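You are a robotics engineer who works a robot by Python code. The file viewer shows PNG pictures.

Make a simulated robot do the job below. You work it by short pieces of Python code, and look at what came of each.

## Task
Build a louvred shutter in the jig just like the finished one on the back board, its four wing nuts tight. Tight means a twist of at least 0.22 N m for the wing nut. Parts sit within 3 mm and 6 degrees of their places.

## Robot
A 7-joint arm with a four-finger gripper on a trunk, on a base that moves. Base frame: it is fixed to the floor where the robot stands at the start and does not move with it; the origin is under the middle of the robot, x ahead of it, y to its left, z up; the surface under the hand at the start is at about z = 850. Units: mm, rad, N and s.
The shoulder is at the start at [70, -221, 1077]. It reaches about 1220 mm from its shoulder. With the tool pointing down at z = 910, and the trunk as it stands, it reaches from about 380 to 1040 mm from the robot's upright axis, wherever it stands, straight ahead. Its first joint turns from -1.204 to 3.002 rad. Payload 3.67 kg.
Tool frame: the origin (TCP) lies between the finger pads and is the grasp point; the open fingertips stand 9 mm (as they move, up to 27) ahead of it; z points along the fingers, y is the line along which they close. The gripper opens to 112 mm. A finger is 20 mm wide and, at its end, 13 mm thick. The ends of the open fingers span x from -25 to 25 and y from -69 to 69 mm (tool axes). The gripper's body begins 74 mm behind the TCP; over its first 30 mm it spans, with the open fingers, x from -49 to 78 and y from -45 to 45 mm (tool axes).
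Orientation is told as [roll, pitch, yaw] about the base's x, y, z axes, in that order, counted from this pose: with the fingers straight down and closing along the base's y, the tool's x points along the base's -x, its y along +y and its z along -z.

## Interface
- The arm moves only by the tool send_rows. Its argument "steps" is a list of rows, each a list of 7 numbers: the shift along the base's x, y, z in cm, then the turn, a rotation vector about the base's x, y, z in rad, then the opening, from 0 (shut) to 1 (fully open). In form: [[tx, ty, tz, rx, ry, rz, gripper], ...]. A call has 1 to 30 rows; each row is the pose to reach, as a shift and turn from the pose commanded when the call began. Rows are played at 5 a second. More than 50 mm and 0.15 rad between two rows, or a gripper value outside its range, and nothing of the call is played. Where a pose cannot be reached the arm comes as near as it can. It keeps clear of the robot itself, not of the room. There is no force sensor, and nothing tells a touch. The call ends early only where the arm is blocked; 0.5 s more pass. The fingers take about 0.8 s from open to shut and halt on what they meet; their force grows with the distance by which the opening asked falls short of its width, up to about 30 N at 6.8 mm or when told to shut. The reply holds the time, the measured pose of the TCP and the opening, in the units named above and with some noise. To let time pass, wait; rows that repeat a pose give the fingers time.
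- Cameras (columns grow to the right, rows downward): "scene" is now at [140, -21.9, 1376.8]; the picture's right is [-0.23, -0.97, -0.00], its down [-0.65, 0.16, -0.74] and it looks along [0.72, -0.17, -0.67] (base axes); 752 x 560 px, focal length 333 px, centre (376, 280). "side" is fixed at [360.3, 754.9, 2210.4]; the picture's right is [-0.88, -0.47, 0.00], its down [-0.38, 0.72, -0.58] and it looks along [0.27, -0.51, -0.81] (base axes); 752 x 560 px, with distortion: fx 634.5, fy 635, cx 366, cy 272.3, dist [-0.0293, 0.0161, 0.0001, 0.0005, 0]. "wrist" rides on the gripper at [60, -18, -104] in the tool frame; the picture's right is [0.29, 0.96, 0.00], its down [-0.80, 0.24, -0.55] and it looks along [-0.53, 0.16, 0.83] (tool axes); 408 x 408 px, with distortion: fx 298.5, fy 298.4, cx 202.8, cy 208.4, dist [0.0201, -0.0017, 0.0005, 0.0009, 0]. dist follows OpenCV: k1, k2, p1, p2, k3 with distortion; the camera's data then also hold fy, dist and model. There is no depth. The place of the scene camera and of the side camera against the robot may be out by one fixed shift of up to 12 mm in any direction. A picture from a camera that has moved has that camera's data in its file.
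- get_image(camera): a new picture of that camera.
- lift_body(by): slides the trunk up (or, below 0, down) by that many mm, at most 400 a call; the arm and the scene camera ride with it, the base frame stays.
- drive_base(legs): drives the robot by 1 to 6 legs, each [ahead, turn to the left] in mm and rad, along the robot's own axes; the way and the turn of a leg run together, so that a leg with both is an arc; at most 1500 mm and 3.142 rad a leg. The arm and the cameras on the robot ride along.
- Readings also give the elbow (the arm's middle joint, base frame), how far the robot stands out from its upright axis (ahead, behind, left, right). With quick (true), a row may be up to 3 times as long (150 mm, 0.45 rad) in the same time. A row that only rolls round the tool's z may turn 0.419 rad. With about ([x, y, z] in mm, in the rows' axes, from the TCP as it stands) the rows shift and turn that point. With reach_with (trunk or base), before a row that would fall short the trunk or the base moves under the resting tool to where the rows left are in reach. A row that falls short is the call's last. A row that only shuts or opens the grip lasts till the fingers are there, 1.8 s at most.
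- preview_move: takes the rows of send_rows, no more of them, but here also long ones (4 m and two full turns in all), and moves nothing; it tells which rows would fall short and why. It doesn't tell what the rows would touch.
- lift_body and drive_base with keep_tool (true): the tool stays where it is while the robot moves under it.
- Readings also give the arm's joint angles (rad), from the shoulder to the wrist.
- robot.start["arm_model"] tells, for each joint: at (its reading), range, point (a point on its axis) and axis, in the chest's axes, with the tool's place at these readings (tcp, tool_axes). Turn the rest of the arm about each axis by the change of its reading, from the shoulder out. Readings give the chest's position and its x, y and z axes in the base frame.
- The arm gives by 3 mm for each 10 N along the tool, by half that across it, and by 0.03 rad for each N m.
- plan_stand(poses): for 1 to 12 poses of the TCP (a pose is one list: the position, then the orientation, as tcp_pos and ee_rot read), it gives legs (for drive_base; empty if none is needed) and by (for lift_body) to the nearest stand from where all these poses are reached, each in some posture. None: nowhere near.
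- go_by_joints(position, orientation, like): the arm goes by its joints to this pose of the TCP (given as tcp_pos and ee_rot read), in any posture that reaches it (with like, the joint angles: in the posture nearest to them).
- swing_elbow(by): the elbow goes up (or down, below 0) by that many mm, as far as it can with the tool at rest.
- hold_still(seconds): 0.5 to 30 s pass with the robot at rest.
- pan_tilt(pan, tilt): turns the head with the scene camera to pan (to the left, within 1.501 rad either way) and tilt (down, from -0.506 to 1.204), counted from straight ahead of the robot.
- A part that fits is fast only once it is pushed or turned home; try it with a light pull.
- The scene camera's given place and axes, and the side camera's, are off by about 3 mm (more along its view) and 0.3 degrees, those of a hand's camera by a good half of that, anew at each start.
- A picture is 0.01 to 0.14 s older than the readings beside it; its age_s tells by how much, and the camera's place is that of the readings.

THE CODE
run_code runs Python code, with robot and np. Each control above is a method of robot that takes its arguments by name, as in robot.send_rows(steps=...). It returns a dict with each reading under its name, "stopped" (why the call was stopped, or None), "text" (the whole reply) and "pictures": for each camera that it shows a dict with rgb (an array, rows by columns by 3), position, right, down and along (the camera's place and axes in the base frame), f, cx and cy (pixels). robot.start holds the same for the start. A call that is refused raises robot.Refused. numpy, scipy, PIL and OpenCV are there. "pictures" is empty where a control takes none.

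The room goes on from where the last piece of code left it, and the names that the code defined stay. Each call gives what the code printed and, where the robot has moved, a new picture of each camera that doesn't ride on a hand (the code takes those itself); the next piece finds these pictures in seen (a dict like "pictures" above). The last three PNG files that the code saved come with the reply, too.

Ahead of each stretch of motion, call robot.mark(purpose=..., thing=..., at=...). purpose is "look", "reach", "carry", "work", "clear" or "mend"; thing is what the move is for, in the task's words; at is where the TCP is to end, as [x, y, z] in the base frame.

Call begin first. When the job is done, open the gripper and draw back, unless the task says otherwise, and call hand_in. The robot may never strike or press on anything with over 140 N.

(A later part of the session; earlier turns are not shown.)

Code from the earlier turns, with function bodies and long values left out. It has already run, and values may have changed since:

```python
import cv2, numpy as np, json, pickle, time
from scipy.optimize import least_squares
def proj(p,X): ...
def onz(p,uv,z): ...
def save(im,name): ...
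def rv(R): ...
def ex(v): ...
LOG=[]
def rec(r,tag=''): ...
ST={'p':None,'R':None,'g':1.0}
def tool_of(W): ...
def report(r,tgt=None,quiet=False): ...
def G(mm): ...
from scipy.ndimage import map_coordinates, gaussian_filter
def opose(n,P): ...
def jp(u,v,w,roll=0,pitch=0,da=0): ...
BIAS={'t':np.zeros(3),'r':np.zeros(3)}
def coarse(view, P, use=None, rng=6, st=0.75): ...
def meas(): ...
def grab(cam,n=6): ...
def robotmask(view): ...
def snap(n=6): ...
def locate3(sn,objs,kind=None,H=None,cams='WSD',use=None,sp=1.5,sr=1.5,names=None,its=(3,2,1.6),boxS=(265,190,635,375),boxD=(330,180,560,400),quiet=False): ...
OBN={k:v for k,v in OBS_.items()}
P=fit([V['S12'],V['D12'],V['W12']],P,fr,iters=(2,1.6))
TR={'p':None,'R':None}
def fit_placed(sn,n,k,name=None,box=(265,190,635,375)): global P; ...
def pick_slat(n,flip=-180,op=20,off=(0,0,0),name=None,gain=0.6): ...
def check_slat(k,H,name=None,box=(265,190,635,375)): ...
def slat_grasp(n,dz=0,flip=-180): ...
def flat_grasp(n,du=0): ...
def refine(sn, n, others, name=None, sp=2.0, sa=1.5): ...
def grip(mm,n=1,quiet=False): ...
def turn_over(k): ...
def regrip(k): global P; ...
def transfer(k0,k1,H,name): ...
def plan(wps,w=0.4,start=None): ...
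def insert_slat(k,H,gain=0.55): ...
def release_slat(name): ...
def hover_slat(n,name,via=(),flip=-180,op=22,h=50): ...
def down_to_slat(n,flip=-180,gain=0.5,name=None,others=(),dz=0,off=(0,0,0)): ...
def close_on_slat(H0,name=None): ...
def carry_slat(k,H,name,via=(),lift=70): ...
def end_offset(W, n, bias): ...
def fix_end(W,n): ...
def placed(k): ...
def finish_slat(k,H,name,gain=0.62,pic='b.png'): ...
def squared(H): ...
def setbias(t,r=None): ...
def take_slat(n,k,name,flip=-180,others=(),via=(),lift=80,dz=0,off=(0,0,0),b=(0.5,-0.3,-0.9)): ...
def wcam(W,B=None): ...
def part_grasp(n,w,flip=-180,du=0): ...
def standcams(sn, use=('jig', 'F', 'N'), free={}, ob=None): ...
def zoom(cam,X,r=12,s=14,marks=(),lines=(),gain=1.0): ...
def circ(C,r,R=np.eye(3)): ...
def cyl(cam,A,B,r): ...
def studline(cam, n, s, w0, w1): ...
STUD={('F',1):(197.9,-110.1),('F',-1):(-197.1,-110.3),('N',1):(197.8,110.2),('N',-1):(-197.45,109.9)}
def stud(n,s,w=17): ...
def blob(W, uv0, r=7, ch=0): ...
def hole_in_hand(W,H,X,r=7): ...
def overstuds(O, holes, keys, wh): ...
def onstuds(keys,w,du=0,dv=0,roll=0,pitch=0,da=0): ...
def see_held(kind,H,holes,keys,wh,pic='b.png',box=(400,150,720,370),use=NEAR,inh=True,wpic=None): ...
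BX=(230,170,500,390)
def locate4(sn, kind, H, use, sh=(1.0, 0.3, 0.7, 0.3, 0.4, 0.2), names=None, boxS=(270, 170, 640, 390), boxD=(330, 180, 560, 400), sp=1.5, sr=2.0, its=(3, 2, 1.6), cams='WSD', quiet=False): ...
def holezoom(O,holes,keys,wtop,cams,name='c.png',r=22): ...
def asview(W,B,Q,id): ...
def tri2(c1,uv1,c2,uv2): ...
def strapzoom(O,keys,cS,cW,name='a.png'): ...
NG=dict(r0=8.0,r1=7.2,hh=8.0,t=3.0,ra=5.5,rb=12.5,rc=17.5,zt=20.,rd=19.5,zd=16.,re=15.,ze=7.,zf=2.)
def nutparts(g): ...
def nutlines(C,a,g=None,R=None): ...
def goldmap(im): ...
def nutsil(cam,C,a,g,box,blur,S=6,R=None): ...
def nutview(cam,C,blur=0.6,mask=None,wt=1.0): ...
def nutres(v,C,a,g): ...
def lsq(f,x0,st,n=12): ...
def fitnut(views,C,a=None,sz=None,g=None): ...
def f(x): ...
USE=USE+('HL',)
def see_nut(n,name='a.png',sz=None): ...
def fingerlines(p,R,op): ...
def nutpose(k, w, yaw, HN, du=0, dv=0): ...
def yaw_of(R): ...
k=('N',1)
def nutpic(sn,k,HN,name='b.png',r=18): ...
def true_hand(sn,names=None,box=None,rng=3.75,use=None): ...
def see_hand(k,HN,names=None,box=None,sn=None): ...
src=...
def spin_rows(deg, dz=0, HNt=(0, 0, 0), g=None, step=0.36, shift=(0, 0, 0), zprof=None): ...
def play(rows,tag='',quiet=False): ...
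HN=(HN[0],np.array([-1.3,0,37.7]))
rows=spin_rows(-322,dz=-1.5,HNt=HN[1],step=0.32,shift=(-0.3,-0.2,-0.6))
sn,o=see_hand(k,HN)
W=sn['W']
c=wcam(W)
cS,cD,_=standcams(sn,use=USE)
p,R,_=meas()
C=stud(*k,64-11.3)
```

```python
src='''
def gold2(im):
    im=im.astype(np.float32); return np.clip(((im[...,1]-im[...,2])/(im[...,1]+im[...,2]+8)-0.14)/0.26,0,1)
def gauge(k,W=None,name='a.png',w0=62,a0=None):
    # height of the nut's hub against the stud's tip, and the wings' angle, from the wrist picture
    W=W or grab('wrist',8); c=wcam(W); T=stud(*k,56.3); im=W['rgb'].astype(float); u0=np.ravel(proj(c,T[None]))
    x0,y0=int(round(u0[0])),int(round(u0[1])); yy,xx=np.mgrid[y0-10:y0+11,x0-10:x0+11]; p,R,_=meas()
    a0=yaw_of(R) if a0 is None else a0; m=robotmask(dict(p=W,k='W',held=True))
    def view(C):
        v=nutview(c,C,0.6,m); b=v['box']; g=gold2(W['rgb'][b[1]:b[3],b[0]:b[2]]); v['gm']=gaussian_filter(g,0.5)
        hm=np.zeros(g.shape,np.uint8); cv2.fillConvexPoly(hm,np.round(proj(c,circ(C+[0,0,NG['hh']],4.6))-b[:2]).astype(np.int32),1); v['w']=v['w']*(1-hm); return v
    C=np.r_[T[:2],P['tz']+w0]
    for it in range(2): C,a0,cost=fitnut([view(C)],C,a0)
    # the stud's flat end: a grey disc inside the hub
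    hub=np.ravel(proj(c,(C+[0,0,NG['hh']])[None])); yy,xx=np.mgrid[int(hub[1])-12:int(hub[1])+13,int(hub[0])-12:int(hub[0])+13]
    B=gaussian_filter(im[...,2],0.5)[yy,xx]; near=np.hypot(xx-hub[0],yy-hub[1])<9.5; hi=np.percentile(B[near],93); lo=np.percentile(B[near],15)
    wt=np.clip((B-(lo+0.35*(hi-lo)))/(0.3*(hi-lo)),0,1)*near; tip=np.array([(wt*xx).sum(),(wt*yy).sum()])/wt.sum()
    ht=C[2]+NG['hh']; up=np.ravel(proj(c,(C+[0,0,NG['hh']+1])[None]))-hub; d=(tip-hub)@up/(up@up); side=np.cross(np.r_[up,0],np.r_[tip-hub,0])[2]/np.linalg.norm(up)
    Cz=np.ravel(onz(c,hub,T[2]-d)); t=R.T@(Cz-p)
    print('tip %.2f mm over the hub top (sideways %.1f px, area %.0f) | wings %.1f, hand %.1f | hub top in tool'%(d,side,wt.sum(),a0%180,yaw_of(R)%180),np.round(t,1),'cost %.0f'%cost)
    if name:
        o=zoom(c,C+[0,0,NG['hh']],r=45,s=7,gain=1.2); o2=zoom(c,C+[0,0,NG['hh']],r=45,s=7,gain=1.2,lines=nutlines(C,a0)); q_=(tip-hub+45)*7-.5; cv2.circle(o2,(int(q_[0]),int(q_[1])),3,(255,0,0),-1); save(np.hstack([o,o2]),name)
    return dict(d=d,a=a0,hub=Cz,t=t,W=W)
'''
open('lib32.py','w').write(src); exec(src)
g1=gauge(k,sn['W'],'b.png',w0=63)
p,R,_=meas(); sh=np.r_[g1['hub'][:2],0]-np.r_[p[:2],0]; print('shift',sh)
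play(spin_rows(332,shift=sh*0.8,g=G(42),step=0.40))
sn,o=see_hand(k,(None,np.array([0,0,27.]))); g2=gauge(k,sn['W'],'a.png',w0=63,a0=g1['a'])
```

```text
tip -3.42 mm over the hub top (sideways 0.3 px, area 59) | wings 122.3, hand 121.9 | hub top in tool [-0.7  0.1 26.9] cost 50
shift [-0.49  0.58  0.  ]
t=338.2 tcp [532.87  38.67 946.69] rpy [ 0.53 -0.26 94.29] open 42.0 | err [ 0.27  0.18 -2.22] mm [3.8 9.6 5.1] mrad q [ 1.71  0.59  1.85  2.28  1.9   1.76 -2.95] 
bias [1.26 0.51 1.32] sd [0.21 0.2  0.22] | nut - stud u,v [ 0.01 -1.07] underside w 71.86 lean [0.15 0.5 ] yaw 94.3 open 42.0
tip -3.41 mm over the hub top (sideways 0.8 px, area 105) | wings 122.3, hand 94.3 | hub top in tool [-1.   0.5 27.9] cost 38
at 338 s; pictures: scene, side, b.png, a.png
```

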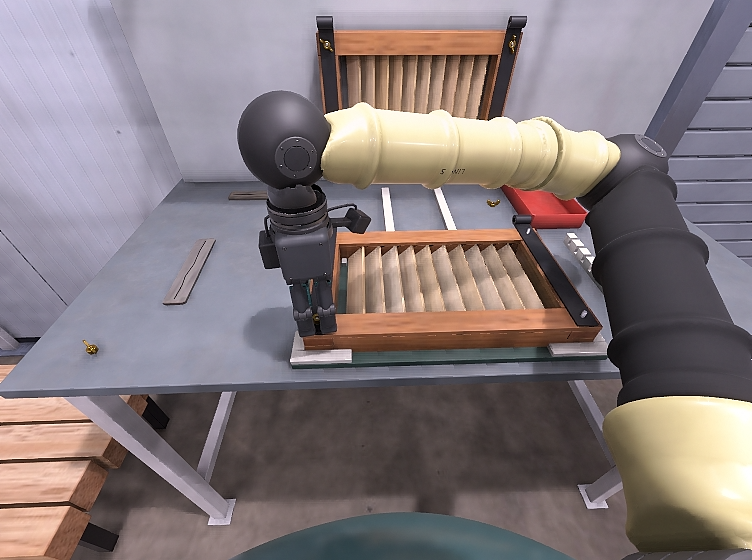

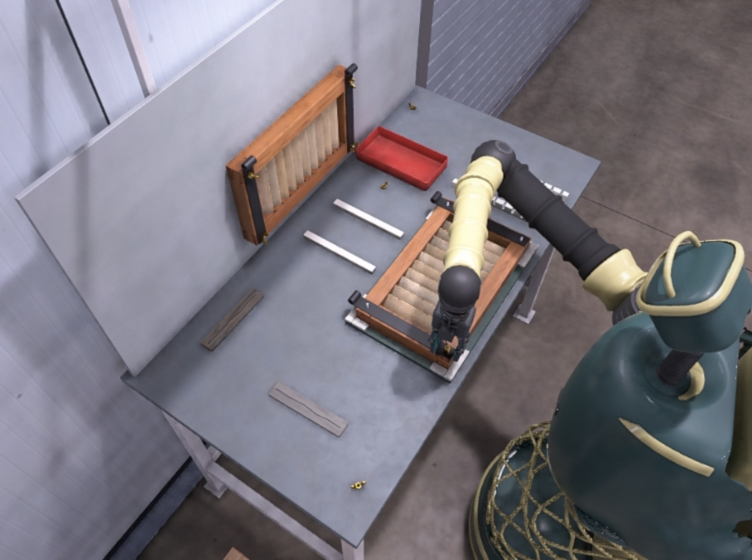

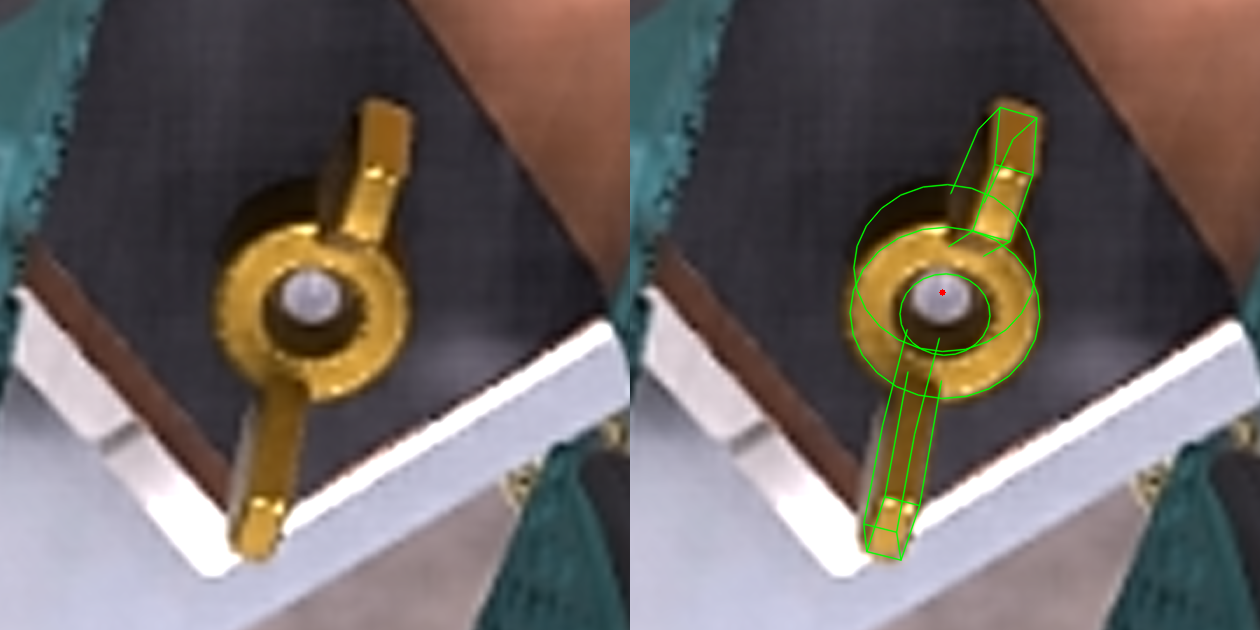

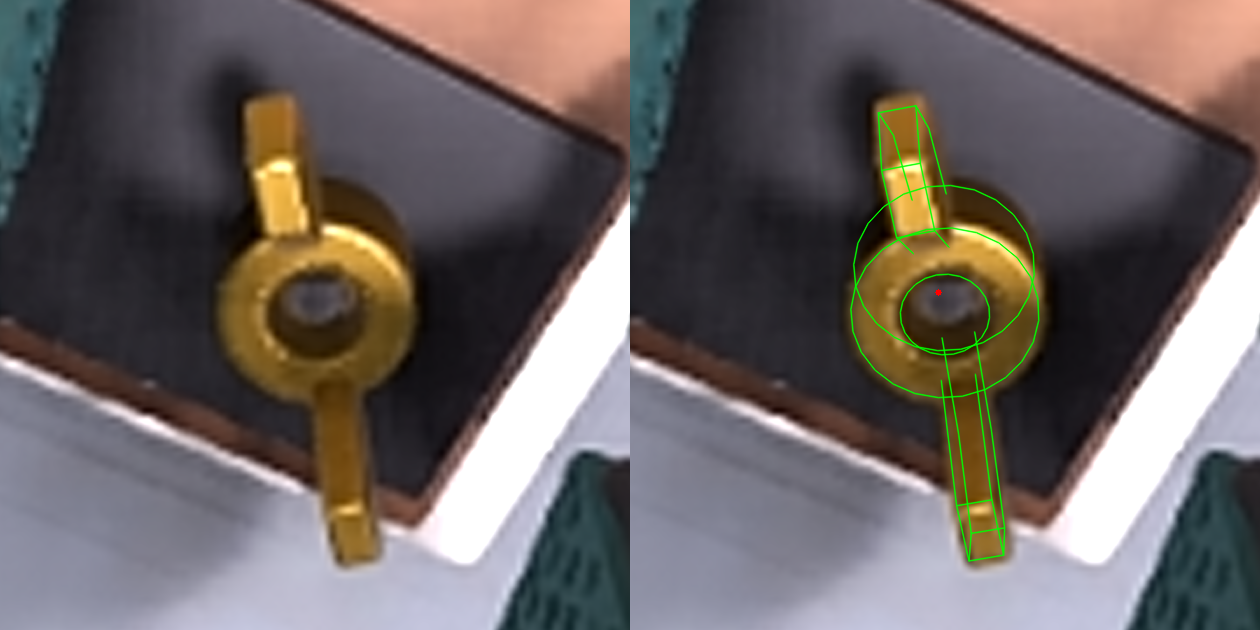

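```python
r=grip(0)
assert r['opening']<4.5
play(spin_rows(-270,dz=-1.0,step=0.38,shift=(-0.6,0,0)))
r=grip(42)
sn,o=see_hand(k,(None,np.array([0,0,27.]))); g3=gauge(k,sn['W'],'a.png',w0=62)
```

```text
t=339.2 tcp [532.51  40.18 948.7 ] rpy [ 0.2  -0.15 94.23] open 3.4 q [ 1.71  0.59  1.85  2.28  1.9   1.76 -2.95] 
t=342.4 tcp [532.53  39.26 949.16] rpy [   0.01   -0.21 -175.91] open 3.4 | err [0.54 0.77 1.25] mm [-0.4  3.7  1.5] mrad q [2.29 0.58 1.26 2.28 2.11 1.3  1.56] 
t=343.1 tcp [531.99  39.59 948.68] rpy [  -0.01   -0.23 -175.93] open 41.9 q [2.28 0.58 1.26 2.28 2.11 1.3  1.56] 
bias [ 1.46  1.09 -0.14] sd [0.26 0.2  0.29] | nut - stud u,v [1.19 0.39] underside w 70.80 lean [-0.04  0.21] yaw -175.8 open 41.9
tip -3.15 mm over the hub top (sideways 0.5 px, area 54) | wings 4.1, hand 4.2 | hub top in tool [ 0.4  0.7 27. ] cost 59
at 343 s; pictures: scene, side, a.png
```

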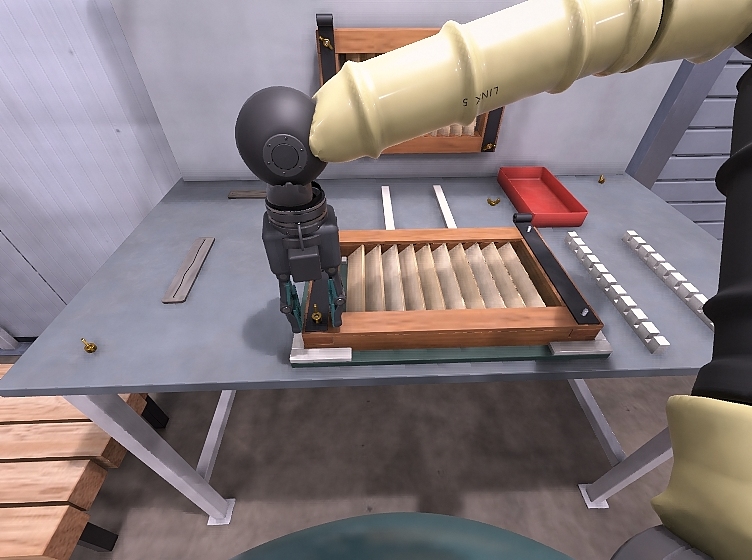

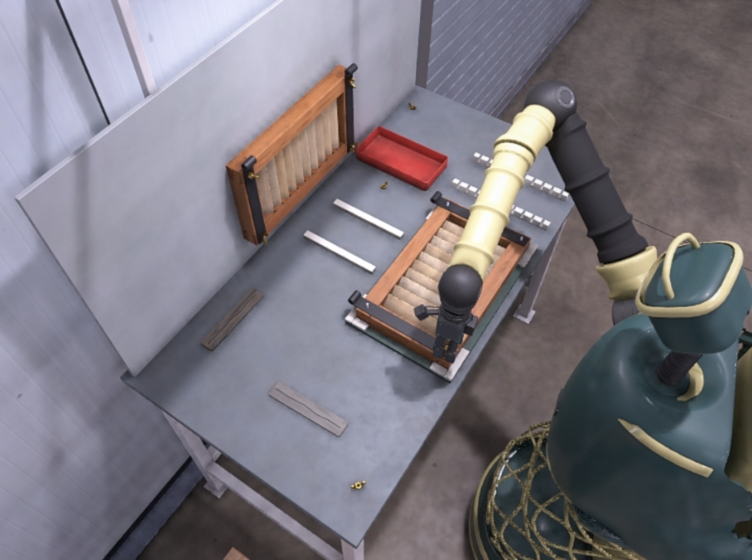

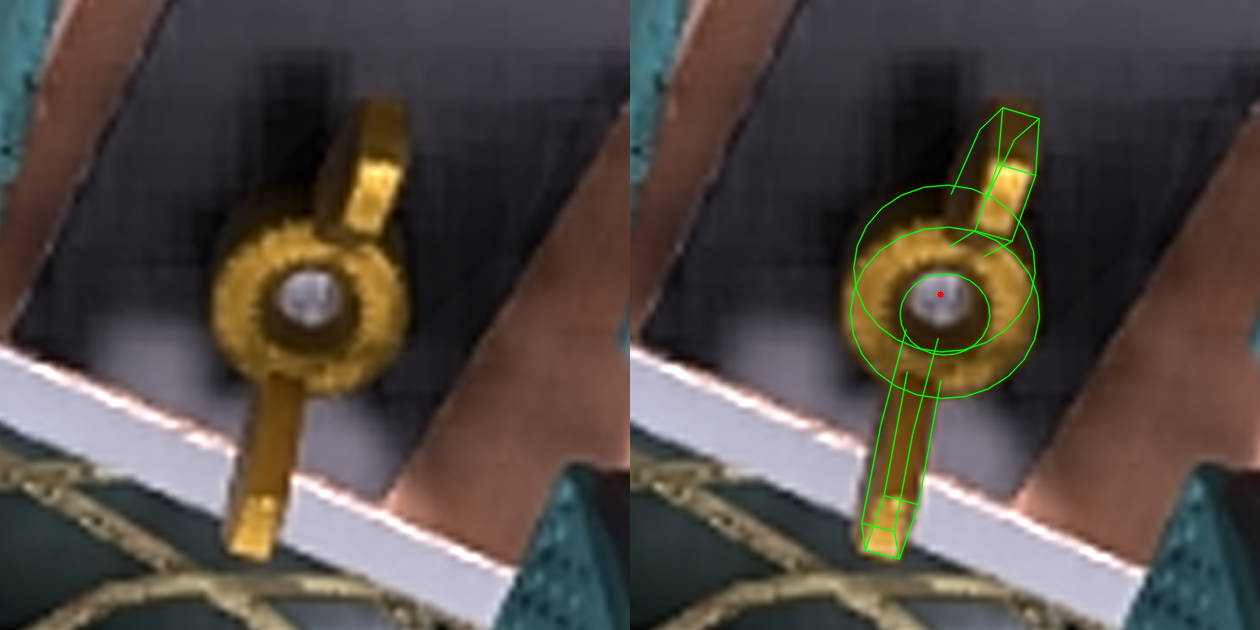

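```python
src='''
def ringfit(c,img,C,r0,skip=None,srch=1.2,its=3):
    # centre (on the level plane through C) of a bright disc of radius about r0
    C=np.array(C,float); r=r0
    for it in range(its):
        an=np.radians(np.arange(0,360,7.5)); 
        if skip is not None: an=an[np.abs((np.degrees(an)-skip+90)%180-90)>28]
        rs=np.arange(-srch-.3,srch+.31,.1); pts=[];ws=[]
        for a in an:
            e=np.array([np.cos(a),np.sin(a),0]); uv=proj(c,C+np.outer(r+rs,e)); pr=map_coordinates(img,[uv[:,1],uv[:,0]],order=1); g=pr[:-6]-pr[6:]; j=np.argmax(g); w=np.clip(g-0.6*g[j],0,None)*(np.abs(np.arange(len(g))-j)<7)
            if g[j]>4: pts.append(C+e*(r+(w*rs[3:-3]).sum()/w.sum())); ws.append(min(g[j],25)/25)
        pts=np.array(pts); ws=np.array(ws)
        s=least_squares(lambda x:np.r_[(np.hypot(pts[:,0]-x[0],pts[:,1]-x[1])-x[2])*ws,(x[2]-r0)*1.0],[C[0],C[1],r],loss='cauchy',f_scale=0.15)
        C[:2]=s.x[:2]; r=s.x[2]; srch=max(0.6,srch*0.7)
    return C,r
_gauge0=gauge if not hasattr(gauge,'v2') else _gauge0
def refine_gauge(c,hub,a,d0=None,name=None):
    im=c['rgb'].astype(float); Gc=gaussian_filter(im[...,0]+im[...,1]-1.6*im[...,2],0.4); Hc,r=ringfit(c,Gc,hub,6.75,skip=a)
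    Bc=gaussian_filter(im[...,2]-0.25*im[...,0],0.4)
    if d0 is None:
        ds=np.arange(-4,4.6,0.25); sc=[]
        for d in ds:
            f=lambda rr:np.mean(map_coordinates(Bc,proj(c,circ(Hc+[0,0,d],rr))[:,::-1].T,order=1)); sc.append(f(0.7)+f(1.5)-2*f(2.7))
        d0=ds[np.argmax(sc)]
    T,rt=ringfit(c,Bc,Hc+[0,0,d0],2.1,srch=0.7)
    uh=np.ravel(proj(c,Hc[None])); ut=np.ravel(proj(c,T[None])); up=np.ravel(proj(c,(Hc+[0,0,1])[None]))-uh; d=(ut-uh)@up/(up@up); side=(up[0]*(ut-uh)[1]-up[1]*(ut-uh)[0])/np.linalg.norm(up)
    pic=zoom(c,Hc,r=24,s=9,gain=1.3,lines=[circ(Hc,r),circ(T,rt)])
    return d,side,r,rt,Hc,pic
def gauge(k,W=None,name='a.png',w0=62,a0=None):
    W=W or grab('wrist',8); c=wcam(W); T=stud(*k,56.3); p,R,_=meas(); a0=yaw_of(R) if a0 is None else a0; m=robotmask(dict(p=W,k='W',held=True))
    def view(C):
        v=nutview(c,C,0.6,m); b=v['box']; g=gold2(W['rgb'][b[1]:b[3],b[0]:b[2]]); v['gm']=gaussian_filter(g,0.5)
        hm=np.zeros(g.shape,np.uint8); cv2.fillConvexPoly(hm,np.round(proj(c,circ(C+[0,0,NG['hh']],4.6))-b[:2]).astype(np.int32),1); v['w']=v['w']*(1-hm); return v
    C=np.r_[T[:2],P['tz']+w0]
    for it in range(2): C,a0,cost=fitnut([view(C)],C,a0)
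    d,side,r,rt,Hc,pic=refine_gauge(c,C+[0,0,NG['hh']],a0)
    Cz=np.ravel(onz(c,np.ravel(proj(c,Hc[None])),T[2]-d)); t=R.T@(Cz-p)
    print('tip %.2f mm over the hub top (side %.1f px, r %.1f %.1f) | wings %.1f, hand %.1f | hub top in tool'%(d,side,r,rt,a0%180,yaw_of(R)%180),np.round(t,1),'cost %.0f'%cost)
    if name: save(np.hstack([zoom(c,Hc,r=48,s=4,gain=1.2,lines=nutlines(C,a0)),cv2.resize(pic,(384,384))]),name)
    return dict(d=d,a=a0,hub=Cz,t=t,W=W,c=c,pic=pic)
gauge.v2=True
'''
open('lib33.py','w').write(src); exec(src)
pp=[]
for g_,B_ in((g1,(0.48,0.42,-0.25)),(g2,(1.26,0.51,1.32)),(g3,(1.46,1.09,-0.14))):
    c=wcam(g_['W'],dict(t=np.array(B_),r=np.zeros(3))); d,side,r_,rt,Hc,pic=refine_gauge(c,g_['hub'],g_['a']); print(round(d,2),round(side,2),round(r_,2),round(rt,2)); pp.append(pic)
save(np.hstack(pp),'a.png')
cS,cD,_=standcams(sn,use=USE); C=stud(*k,62.2-11.3)
save(np.hstack([zoom(cS,C+[0,0,5],r=15,s=22,gain=1.5),zoom(cS,C+[0,0,5],r=15,s=22,gain=1.5,lines=nutlines(C,4.1)+cyl(cS,stud(*k,46),stud(*k,56.3),3))]),'b.png')
```

```text
-2.41 0.14 6.54 1.96
-2.06 0.51 6.77 1.82
-2.15 -0.09 6.54 2.03
at 343 s; pictures: a.png, b.png
```

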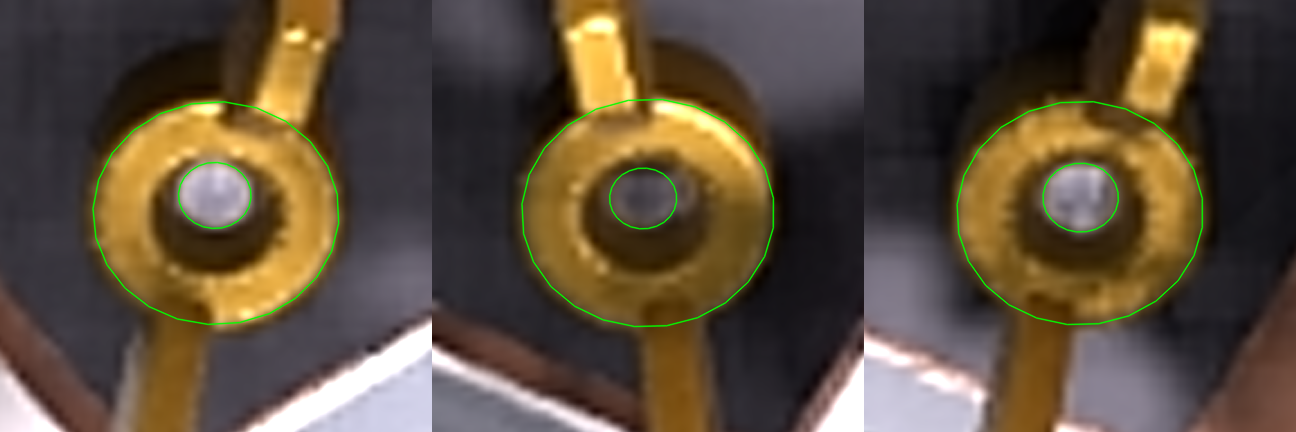

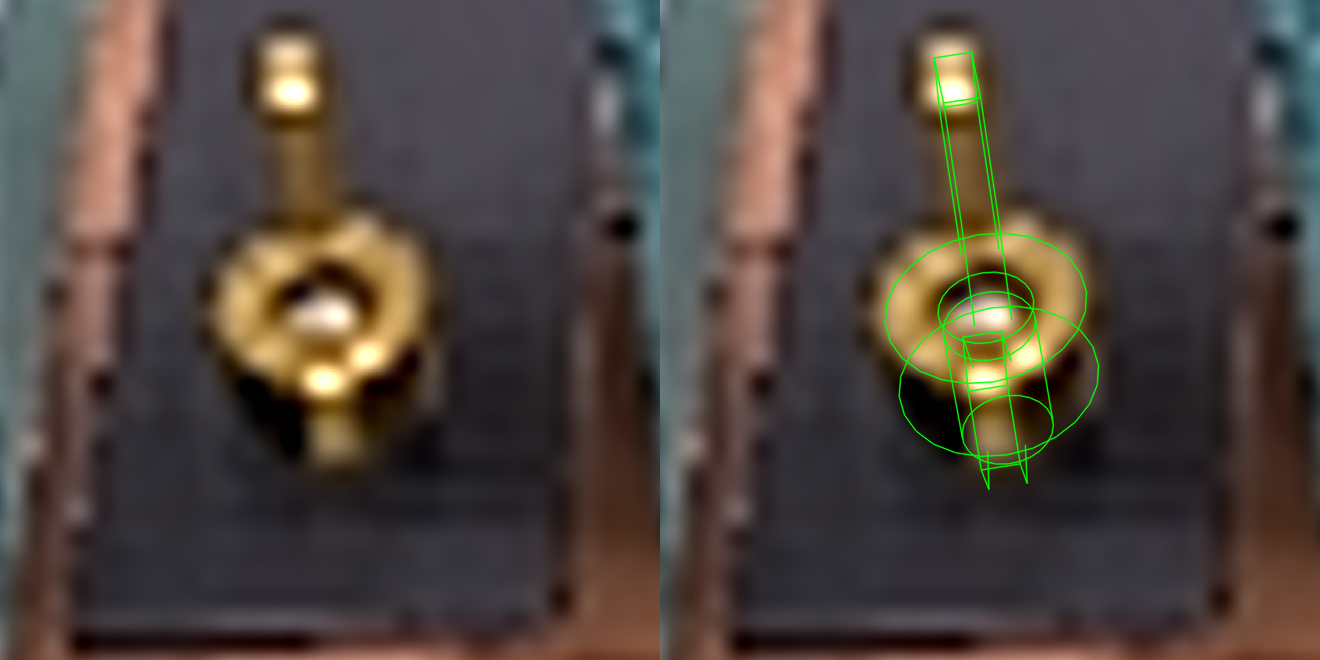

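```python
src='''
def windback(g,deg=180,clear=1.6,op=42,gain=0.75,quiet=True):
    # open hand rolls back; its middle goes over the hub, the fingertips to just over the hub's top
    p,R,_=meas(); sh=(g['hub']+[0,0,27+clear]-p)*gain
    return play(spin_rows(deg,shift=sh,g=G(op),step=0.41),quiet=quiet)
def stroke(deg=180,dz=-1.0,step=0.40,quiet=False):
    r=grip(0,quiet=True)
    if r['opening']>4.5: raise RuntimeError('not on the wings: %.1f'%r['opening'])
    return play(spin_rows(-deg,dz=dz,step=step),quiet=quiet)
def look(k,name='a.png',w0=62,a0=None):
    sn=snap(8); true_hand(sn); g=gauge(k,sn['W'],name,w0=w0,a0=a0); g['sn']=sn; return g
'''
open('lib34.py','w').write(src); exec(src)
g=gauge(k,sn['W'],None); pp=[g['pic']]
for i in range(2):
    windback(g); stroke(180,dz=-1.6); grip(42,quiet=True); g=look(k,None); pp.append(g['pic'])
save(np.hstack(pp),'a.png')
```

```text
tip -2.17 mm over the hub top (side -0.1 px, r 6.6 2.1) | wings 4.1, hand 4.2 | hub top in tool [ 0.1  0.5 28. ] cost 59
t=348.1 tcp [534.36  39.33 945.75] rpy [   0.21    0.19 -175.76] open 3.2 | err [ 2.37  1.22 -0.98] mm [-3.4 -3.6  4.2] mrad q [2.28 0.58 1.27 2.28 2.1  1.3  1.56] 
tip -1.62 mm over the hub top (side -0.4 px, r 6.6 2.0) | wings 3.7, hand 4.0 | hub top in tool [-0.  -0.4 25.8] cost 69
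t=353.7 tcp [533.73  39.69 948.35] rpy [  -0.04    0.32 -175.78] open 3.2 | err [1.71 1.31 1.08] mm [ 1.1 -5.5  3.8] mrad q [2.28 0.59 1.27 2.28 2.1  1.3  1.56] 
tip -1.05 mm over the hub top (side -0.2 px, r 6.5 1.9) | wings 3.7, hand 3.9 | hub top in tool [ 0.8 -0.  26.2] cost 80
at 354 s; pictures: scene, side, a.png
```

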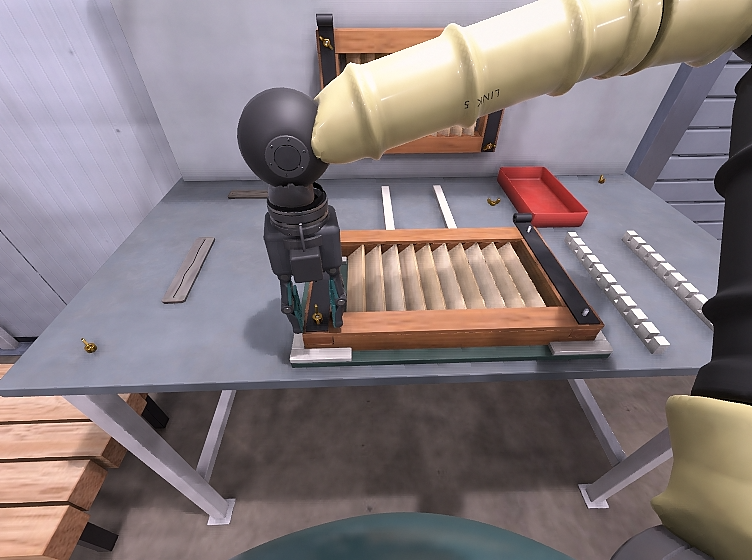

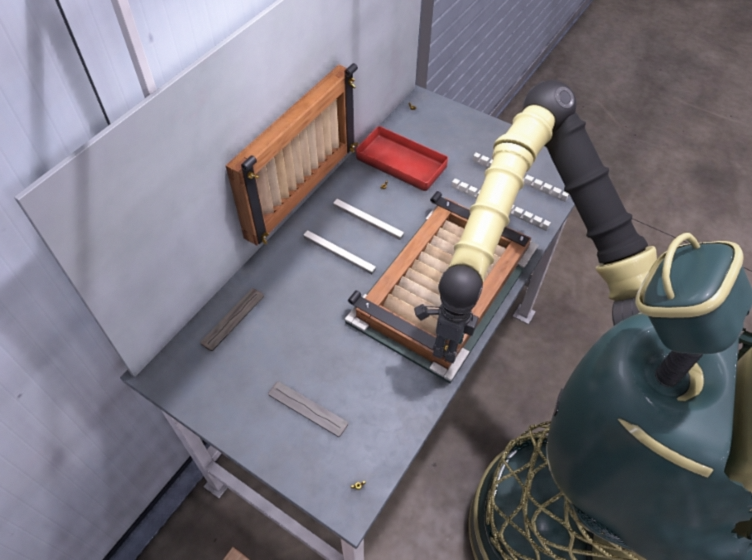

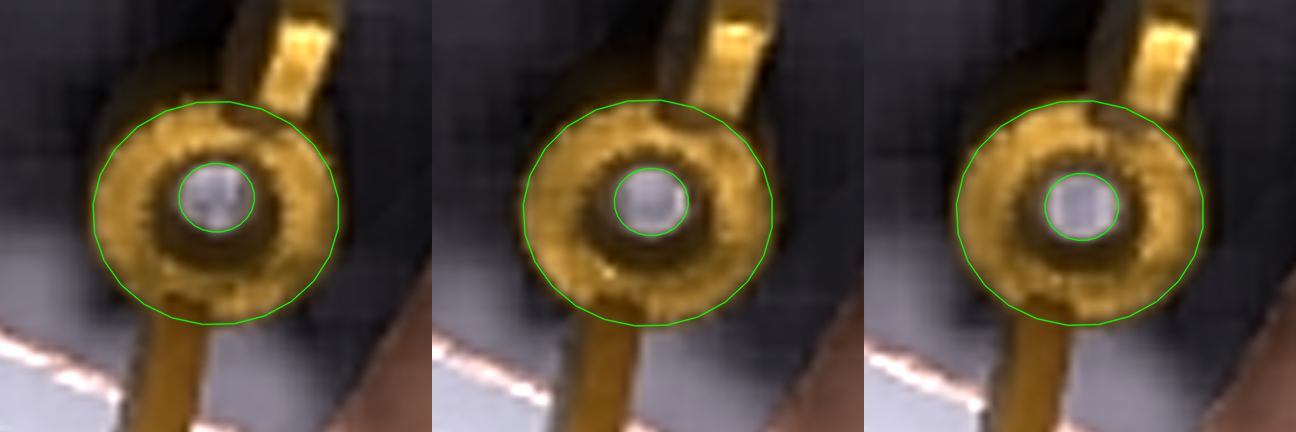

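```python
src='''
def chain(*parts):
    out=[]; base=None
    for rows in parts:
        rows=np.array(rows,float).reshape(-1,7).copy()
        if base is not None: rows[:,:6]+=base[:6]
        out.append(rows); base=rows[-1]
    return np.vstack(out)
def griprow(mm): return [[0,0,0,0,0,0,float(np.clip(G(mm),0,1)) if mm>0 else 0.0]]
def cycle(g,op=42,clear=1.8,pitch=1.05,hop=0,quiet=True):
    # shut, half a turn clockwise, open, roll back; g is the gauge taken before, with the hand wound back
    p,R,_=meas(); e=(g['hub']+[0,0,27+clear]-p); sh=np.clip(e*0.6,-1.2,1.2)
    back=spin_rows(180,g=G(op),step=0.41,shift=sh*0.0,zprof=(lambda f:hop*min(1,f*9,(1-f)*9)) if hop else None)
    rows=chain(griprow(0),spin_rows(-180,dz=-pitch/2,g=0.0,step=0.41,shift=sh),griprow(op),back)
    return play(rows,quiet=quiet)
'''
open('lib35.py','w').write(src); exec(src)
GL=[g]; windback(g,clear=1.8); g=look(k,None); GL.append(g); pp=[g['pic']]
for i in range(4):
    if g['d']>1.2 or np.abs(g['t'][:2]).max()>2.2 or not 26.5<g['t'][2]<32: break
    cycle(g); g=look(k,None,w0=60.4-g['d']); GL.append(g); pp.append(g['pic'])
save(np.hstack([cv2.resize(a,(260,260)) for a in pp]),'a.png'); print(LOG[-1][1]['joint angles'],LOG[-1][1]['time_s'])
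```

```text
tip -0.84 mm over the hub top (side 0.1 px, r 6.7 2.0) | wings 3.8, hand 4.3 | hub top in tool [-0.6 -0.4 28.9] cost 38
tip -0.30 mm over the hub top (side 0.1 px, r 6.7 2.0) | wings 8.1, hand 4.3 | hub top in tool [-0.7  0.1 29.4] cost 39
tip 0.26 mm over the hub top (side 0.0 px, r 6.7 2.0) | wings 9.2, hand 4.3 | hub top in tool [-0.6  0.1 30.4] cost 33
tip 0.72 mm over the hub top (side 0.1 px, r 6.8 2.0) | wings 7.3, hand 4.4 | hub top in tool [-0.9 -0.5 29.7] cost 34
tip 1.27 mm over the hub top (side 0.1 px, r 6.8 2.0) | wings 4.9, hand 4.3 | hub top in tool [-0.7  0.3 28.3] cost 34
[1.862, 0.616, 1.691, 2.278, 1.941, 1.628, -1.429] 377.4
at 377 s; pictures: scene, side, a.png
```

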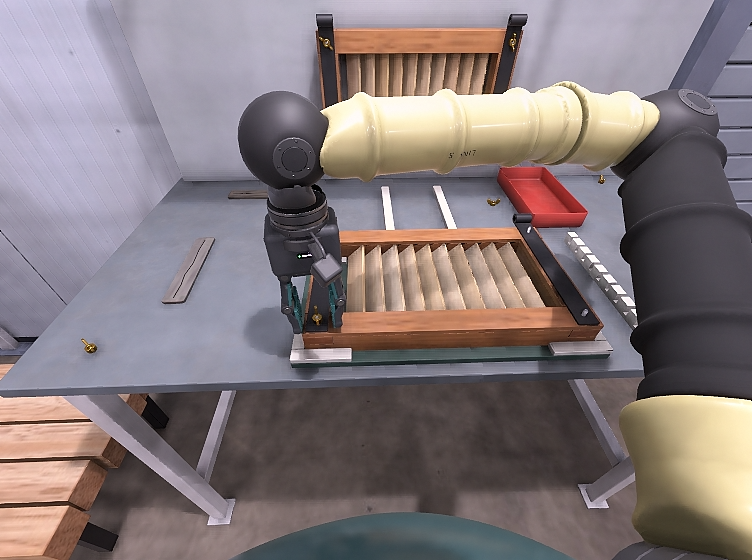

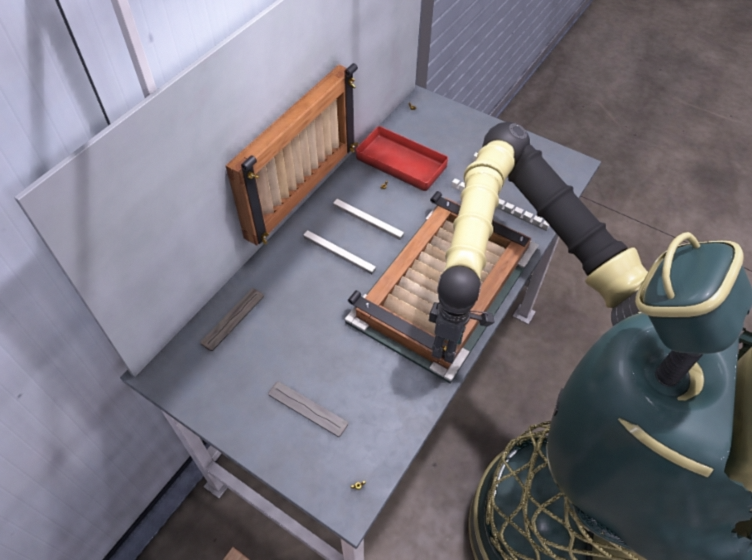

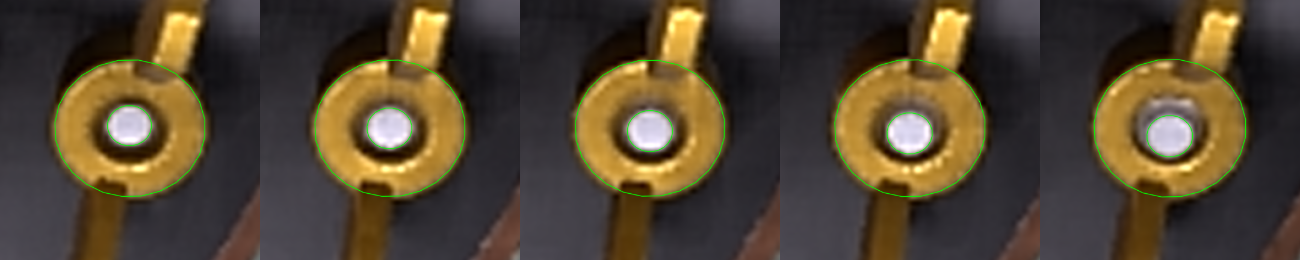

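```python
Rj,tj=opose('jig',P)
for g_ in GL: print(round(g_['d'],2),np.round(Rj.T@(g_['hub']-tj),2),np.round(Rj.T@(g_['c']['position']-tj),1))
# shape of the nut from the close views
vs_=[]
for g_ in GL[1:]:
    c=g_['c']; C=g_['hub']-[0,0,NG['hh']]; v=nutview(c,C,0.6,robotmask(dict(p=g_['W'],k='W',held=True))); vs_.append((v,g_))
g_=GL[-1]; c=g_['c']; Hc=g_['hub']
L=[circ(Hc,6.7)]+[circ(Hc-[0,0,h],6.9)[:] for h in(6,8)]
W_=grab('wrist',24); c=dict(c); c['rgb']=W_['rgb']
save(np.hstack([zoom(c,Hc,r=32,s=10,gain=3.0),zoom(c,Hc,r=32,s=10,gain=3.0,lines=L)]),'a.png')
cS,cD,_=standcams(g_['sn'],use=USE); cS['rgb']=grab('scene',20)['rgb']; C=Hc-[0,0,NG['hh']]
save(np.hstack([zoom(cS,C+[0,0,5],r=15,s=22,gain=1.8),zoom(cS,C+[0,0,5],r=15,s=22,gain=1.8,lines=nutlines(C,g_['a']))]),'b.png')
```

```text
-1.05 [198.16 110.27  68.65] [226.2  54.7 197.3]
-0.84 [197.76 109.75  68.44] [169.3 166.1 200. ]
-0.3 [197.86 109.67  67.9 ] [168.8 166.4 199.7]
0.26 [198.03 109.56  67.34] [168.9 166.  200.3]
0.72 [197.96 109.44  66.88] [169.1 166.1 199.2]
1.27 [198.   109.45  66.33] [168.3 165.9 197.1]
at 377 s; pictures: a.png, b.png
```

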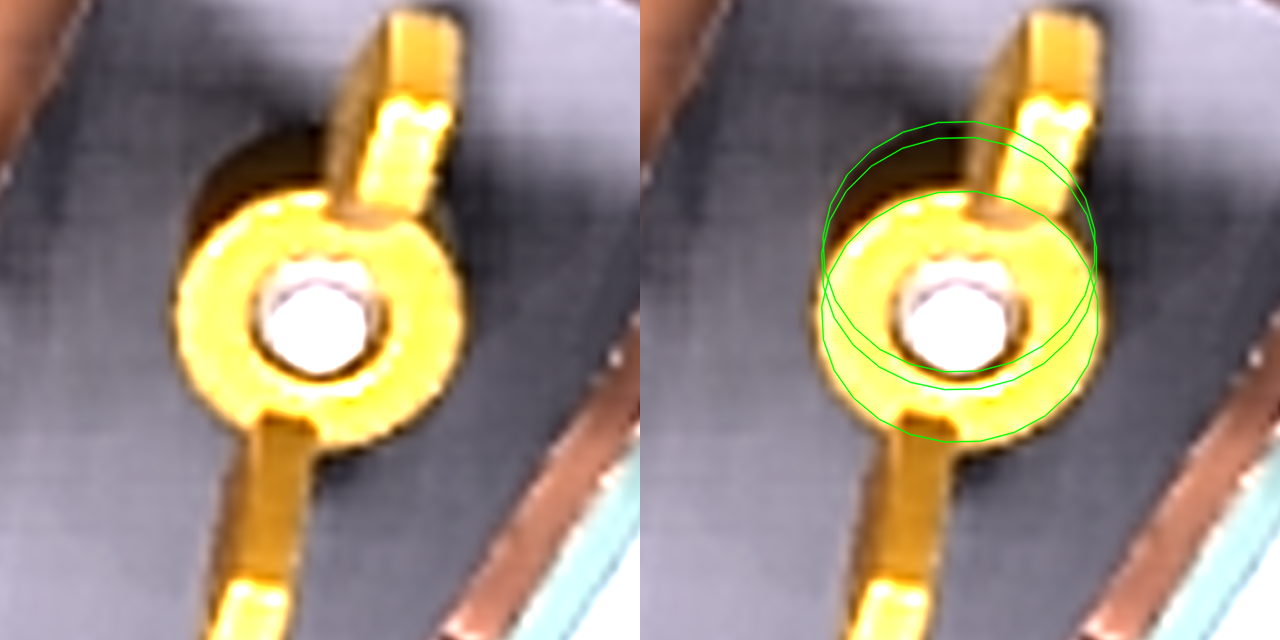

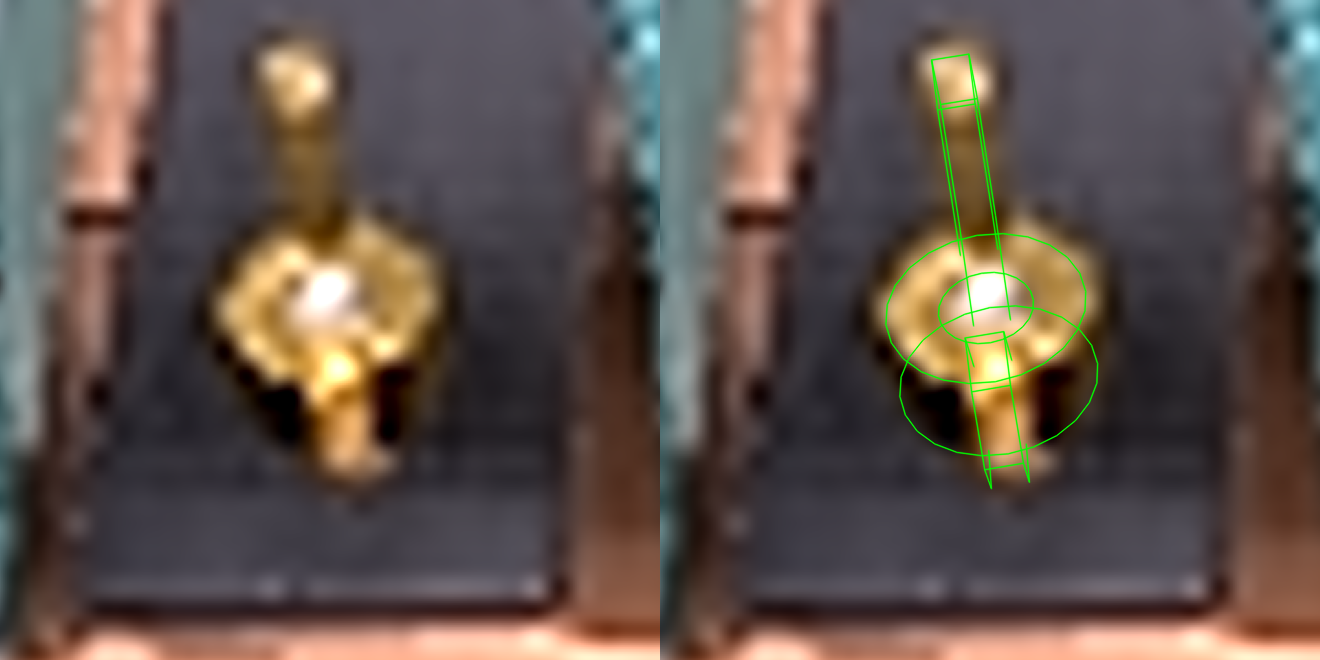

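```python
WT=68.1
def stud(n,s,w=17): return jp(*STUD[n,s],11.3+w+(0.5 if w>56 else 0))[1]
for i in range(2):
    cycle(g); g=look(k,None,w0=60.9-g['d']); GL.append(g)
src='''
def feel(n=6):
    # twist of the wrist against its aim (mrad, + = held back) and the fingers' opening
    e=[rv(tool_of(robot.get_image(camera='wrist')['pictures']['wrist'])[1]@ST['R'].T)[2]*1000 for i in range(n)]
    return float(np.mean(e)),LOG[-1][1]['opening']
def steps(g,degs,clear=1.8,step=0.3,lim=(4.6,12)):
    p,R,_=meas(); sh=np.clip((g['hub']+[0,0,27+clear]-p)*0.6,-1.2,1.2) if g else np.zeros(3)
    if ST['g']>0: grip(0,quiet=True)
    e0,o0=feel(); print('shut: lag %.1f open %.1f'%(e0,o0)); done=0
    for i,a in enumerate(degs):
        play(spin_rows(-a,dz=-a/360,g=0.0,step=step,shift=sh*3/min(3,len(spin_rows(-a,step=step))) if i==0 else (0,0,0)),quiet=True); done+=a
        e,o=feel(); print('  %d deg: lag %.1f mrad, open %.1f, q7 %.3f'%(done,e,o,LOG[-1][1]['joint angles'][6]))
        if o>lim[0] or e-e0>lim[1]: return done,True
    return done,False
'''
open('lib36.py','w').write(src); exec(src)
print(steps(g,[60,60,60]))
```

```text
tip 1.64 mm over the hub top (side 0.1 px, r 6.8 2.0) | wings 6.6, hand 4.1 | hub top in tool [ 0.2 -0.8 28.5] cost 36
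tip 1.75 mm over the hub top (side 0.1 px, r 6.8 2.0) | wings 20.6, hand 4.3 | hub top in tool [ 0.3 -0.3 27. ] cost 554
shut: lag 10.2 open 21.1
  60 deg: lag 50.5 mrad, open 0.2, q7 -0.461
(60, True)
at 390 s; pictures: scene, side
```

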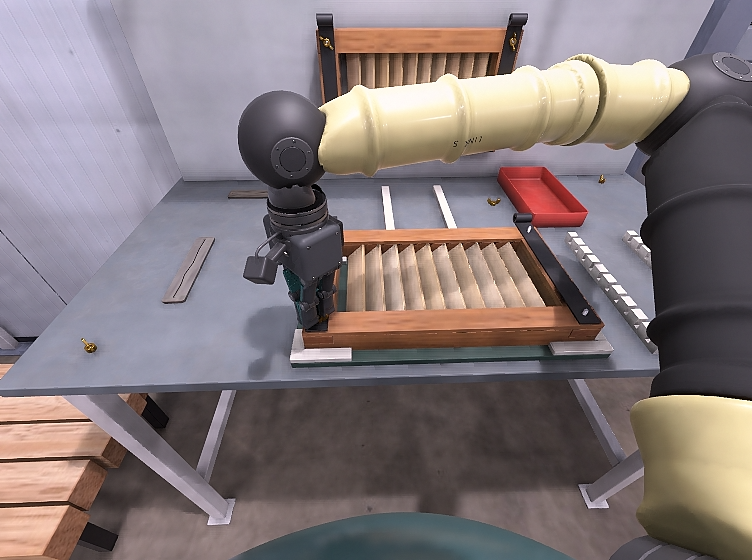

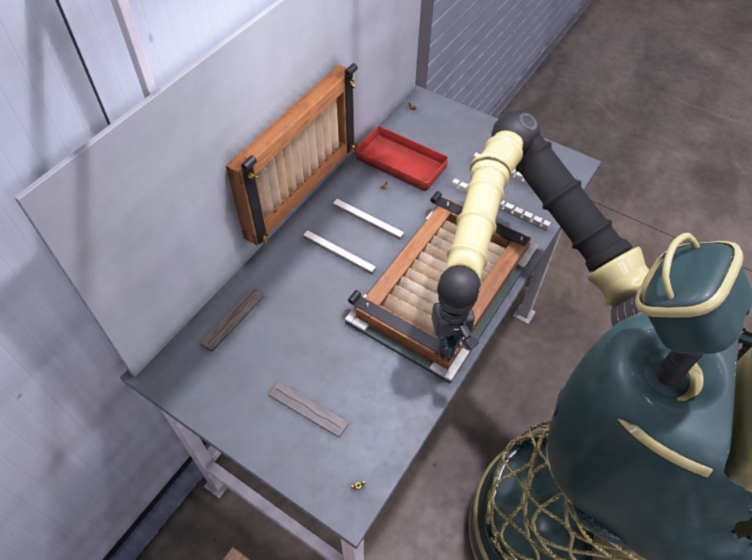

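```python
g=GL[-1]; W=grab('wrist',8); sn=snap(); c=wcam(W); cS,cD,_=standcams(sn,use=USE)
save(np.hstack([zoom(GL[-2]['c'],GL[-2]['hub'],r=50,s=4,gain=1.3),zoom(g['c'],g['hub'],r=50,s=4,gain=1.3),zoom(c,g['hub'],r=100,s=2,gain=1.5)]),'a.png')
save(np.hstack([zoom(cS,g['hub'],r=20,s=15,gain=1.8),zoom(cD,g['hub'],r=20,s=15,gain=1.8)]),'b.png')
for t_,r_ in LOG[-5:]: print(r_['time_s'],r_['opening'],r_['ee_rot'],r_['joint angles'][6],r_['stopped'])
print(yaw_of(ST['R']))
```

```text
377.4 42.0 [0.001, 0.003, 0.078] -1.429 None
382.7 42.0 [0.005, 0.005, 0.074] -1.428 None
387.8 41.5 [0.004, 0.004, 0.077] -1.428 None
388.6 21.1 [-0.004, 0.005, 0.081] -1.435 None
390.1 0.2 [-0.001, 0.002, -0.925] -0.461 None
-55.99999999999999
at 390 s; pictures: a.png, b.png
```

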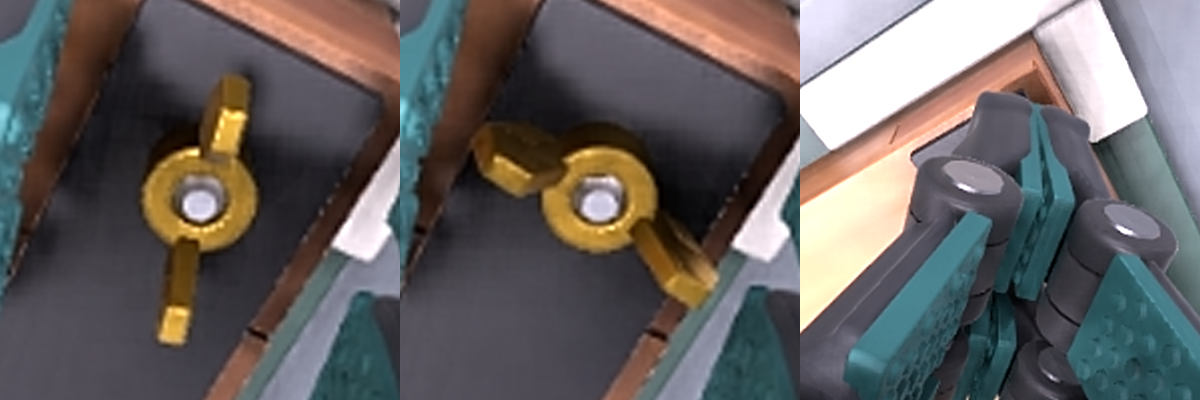

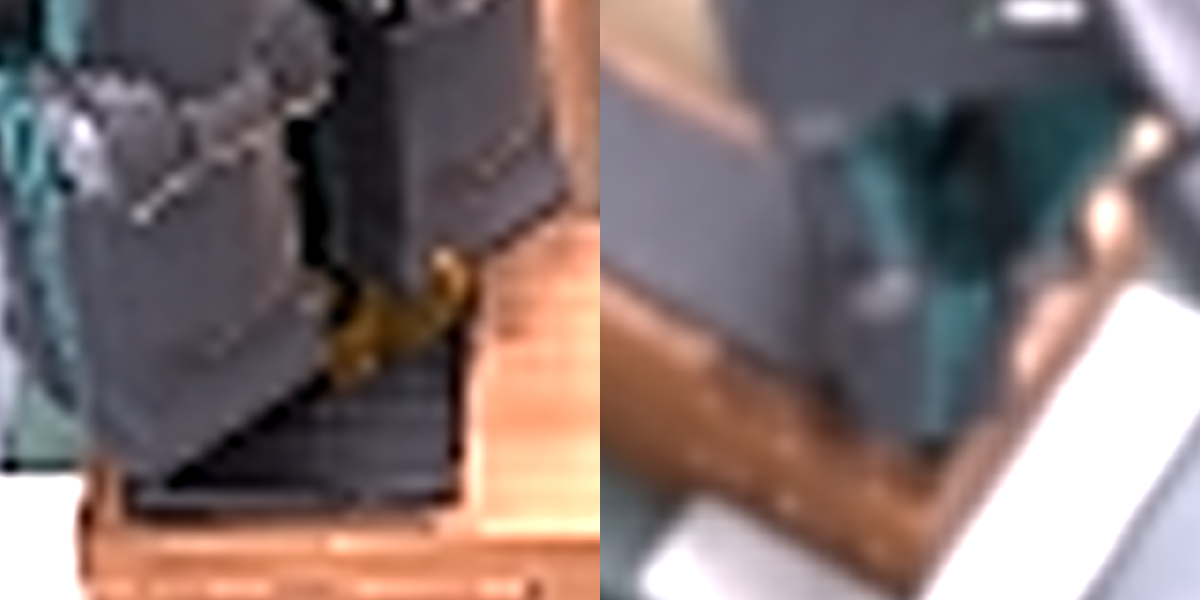

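```python
robot.mark(purpose='clear',thing='wing nut 1',at=(ST['p']+[0,0,25]).tolist())
play(chain(spin_rows(3.5,g=0.0),spin_rows(0.5,g=0.0),griprow(42)))
sn=snap(8); true_hand(sn); g=gauge(k,sn['W'],'a.png',w0=58.5,a0=50); GL.append(g)
cS,cD,_=standcams(sn,use=USE); Ro,to=opose('HL',P); Kc=to+Ro@[152,0,11]
save(np.hstack([zoom(cS,Kc,r=20,s=15,gain=1.8,marks=[Kc]),zoom(cD,Kc,r=20,s=15,gain=1.8,marks=[Kc])]),'b.png')
```

```text
t=391.6 tcp [533.01  40.27 946.25] rpy [  0.15   0.35 -52.03] open 43.9 | err [-1.25  2.28  0.65] mm [ 6.4  1.7 -0.6] mrad q [ 1.97  0.62  1.59  2.27  1.98  1.54 -0.48] 
tip 2.22 mm over the hub top (side -0.2 px, r 6.4 2.0) | wings 72.3, hand 128.1 | hub top in tool [-0.1 -0.8 29. ] cost 394
at 392 s; pictures: scene, side, a.png, b.png
```

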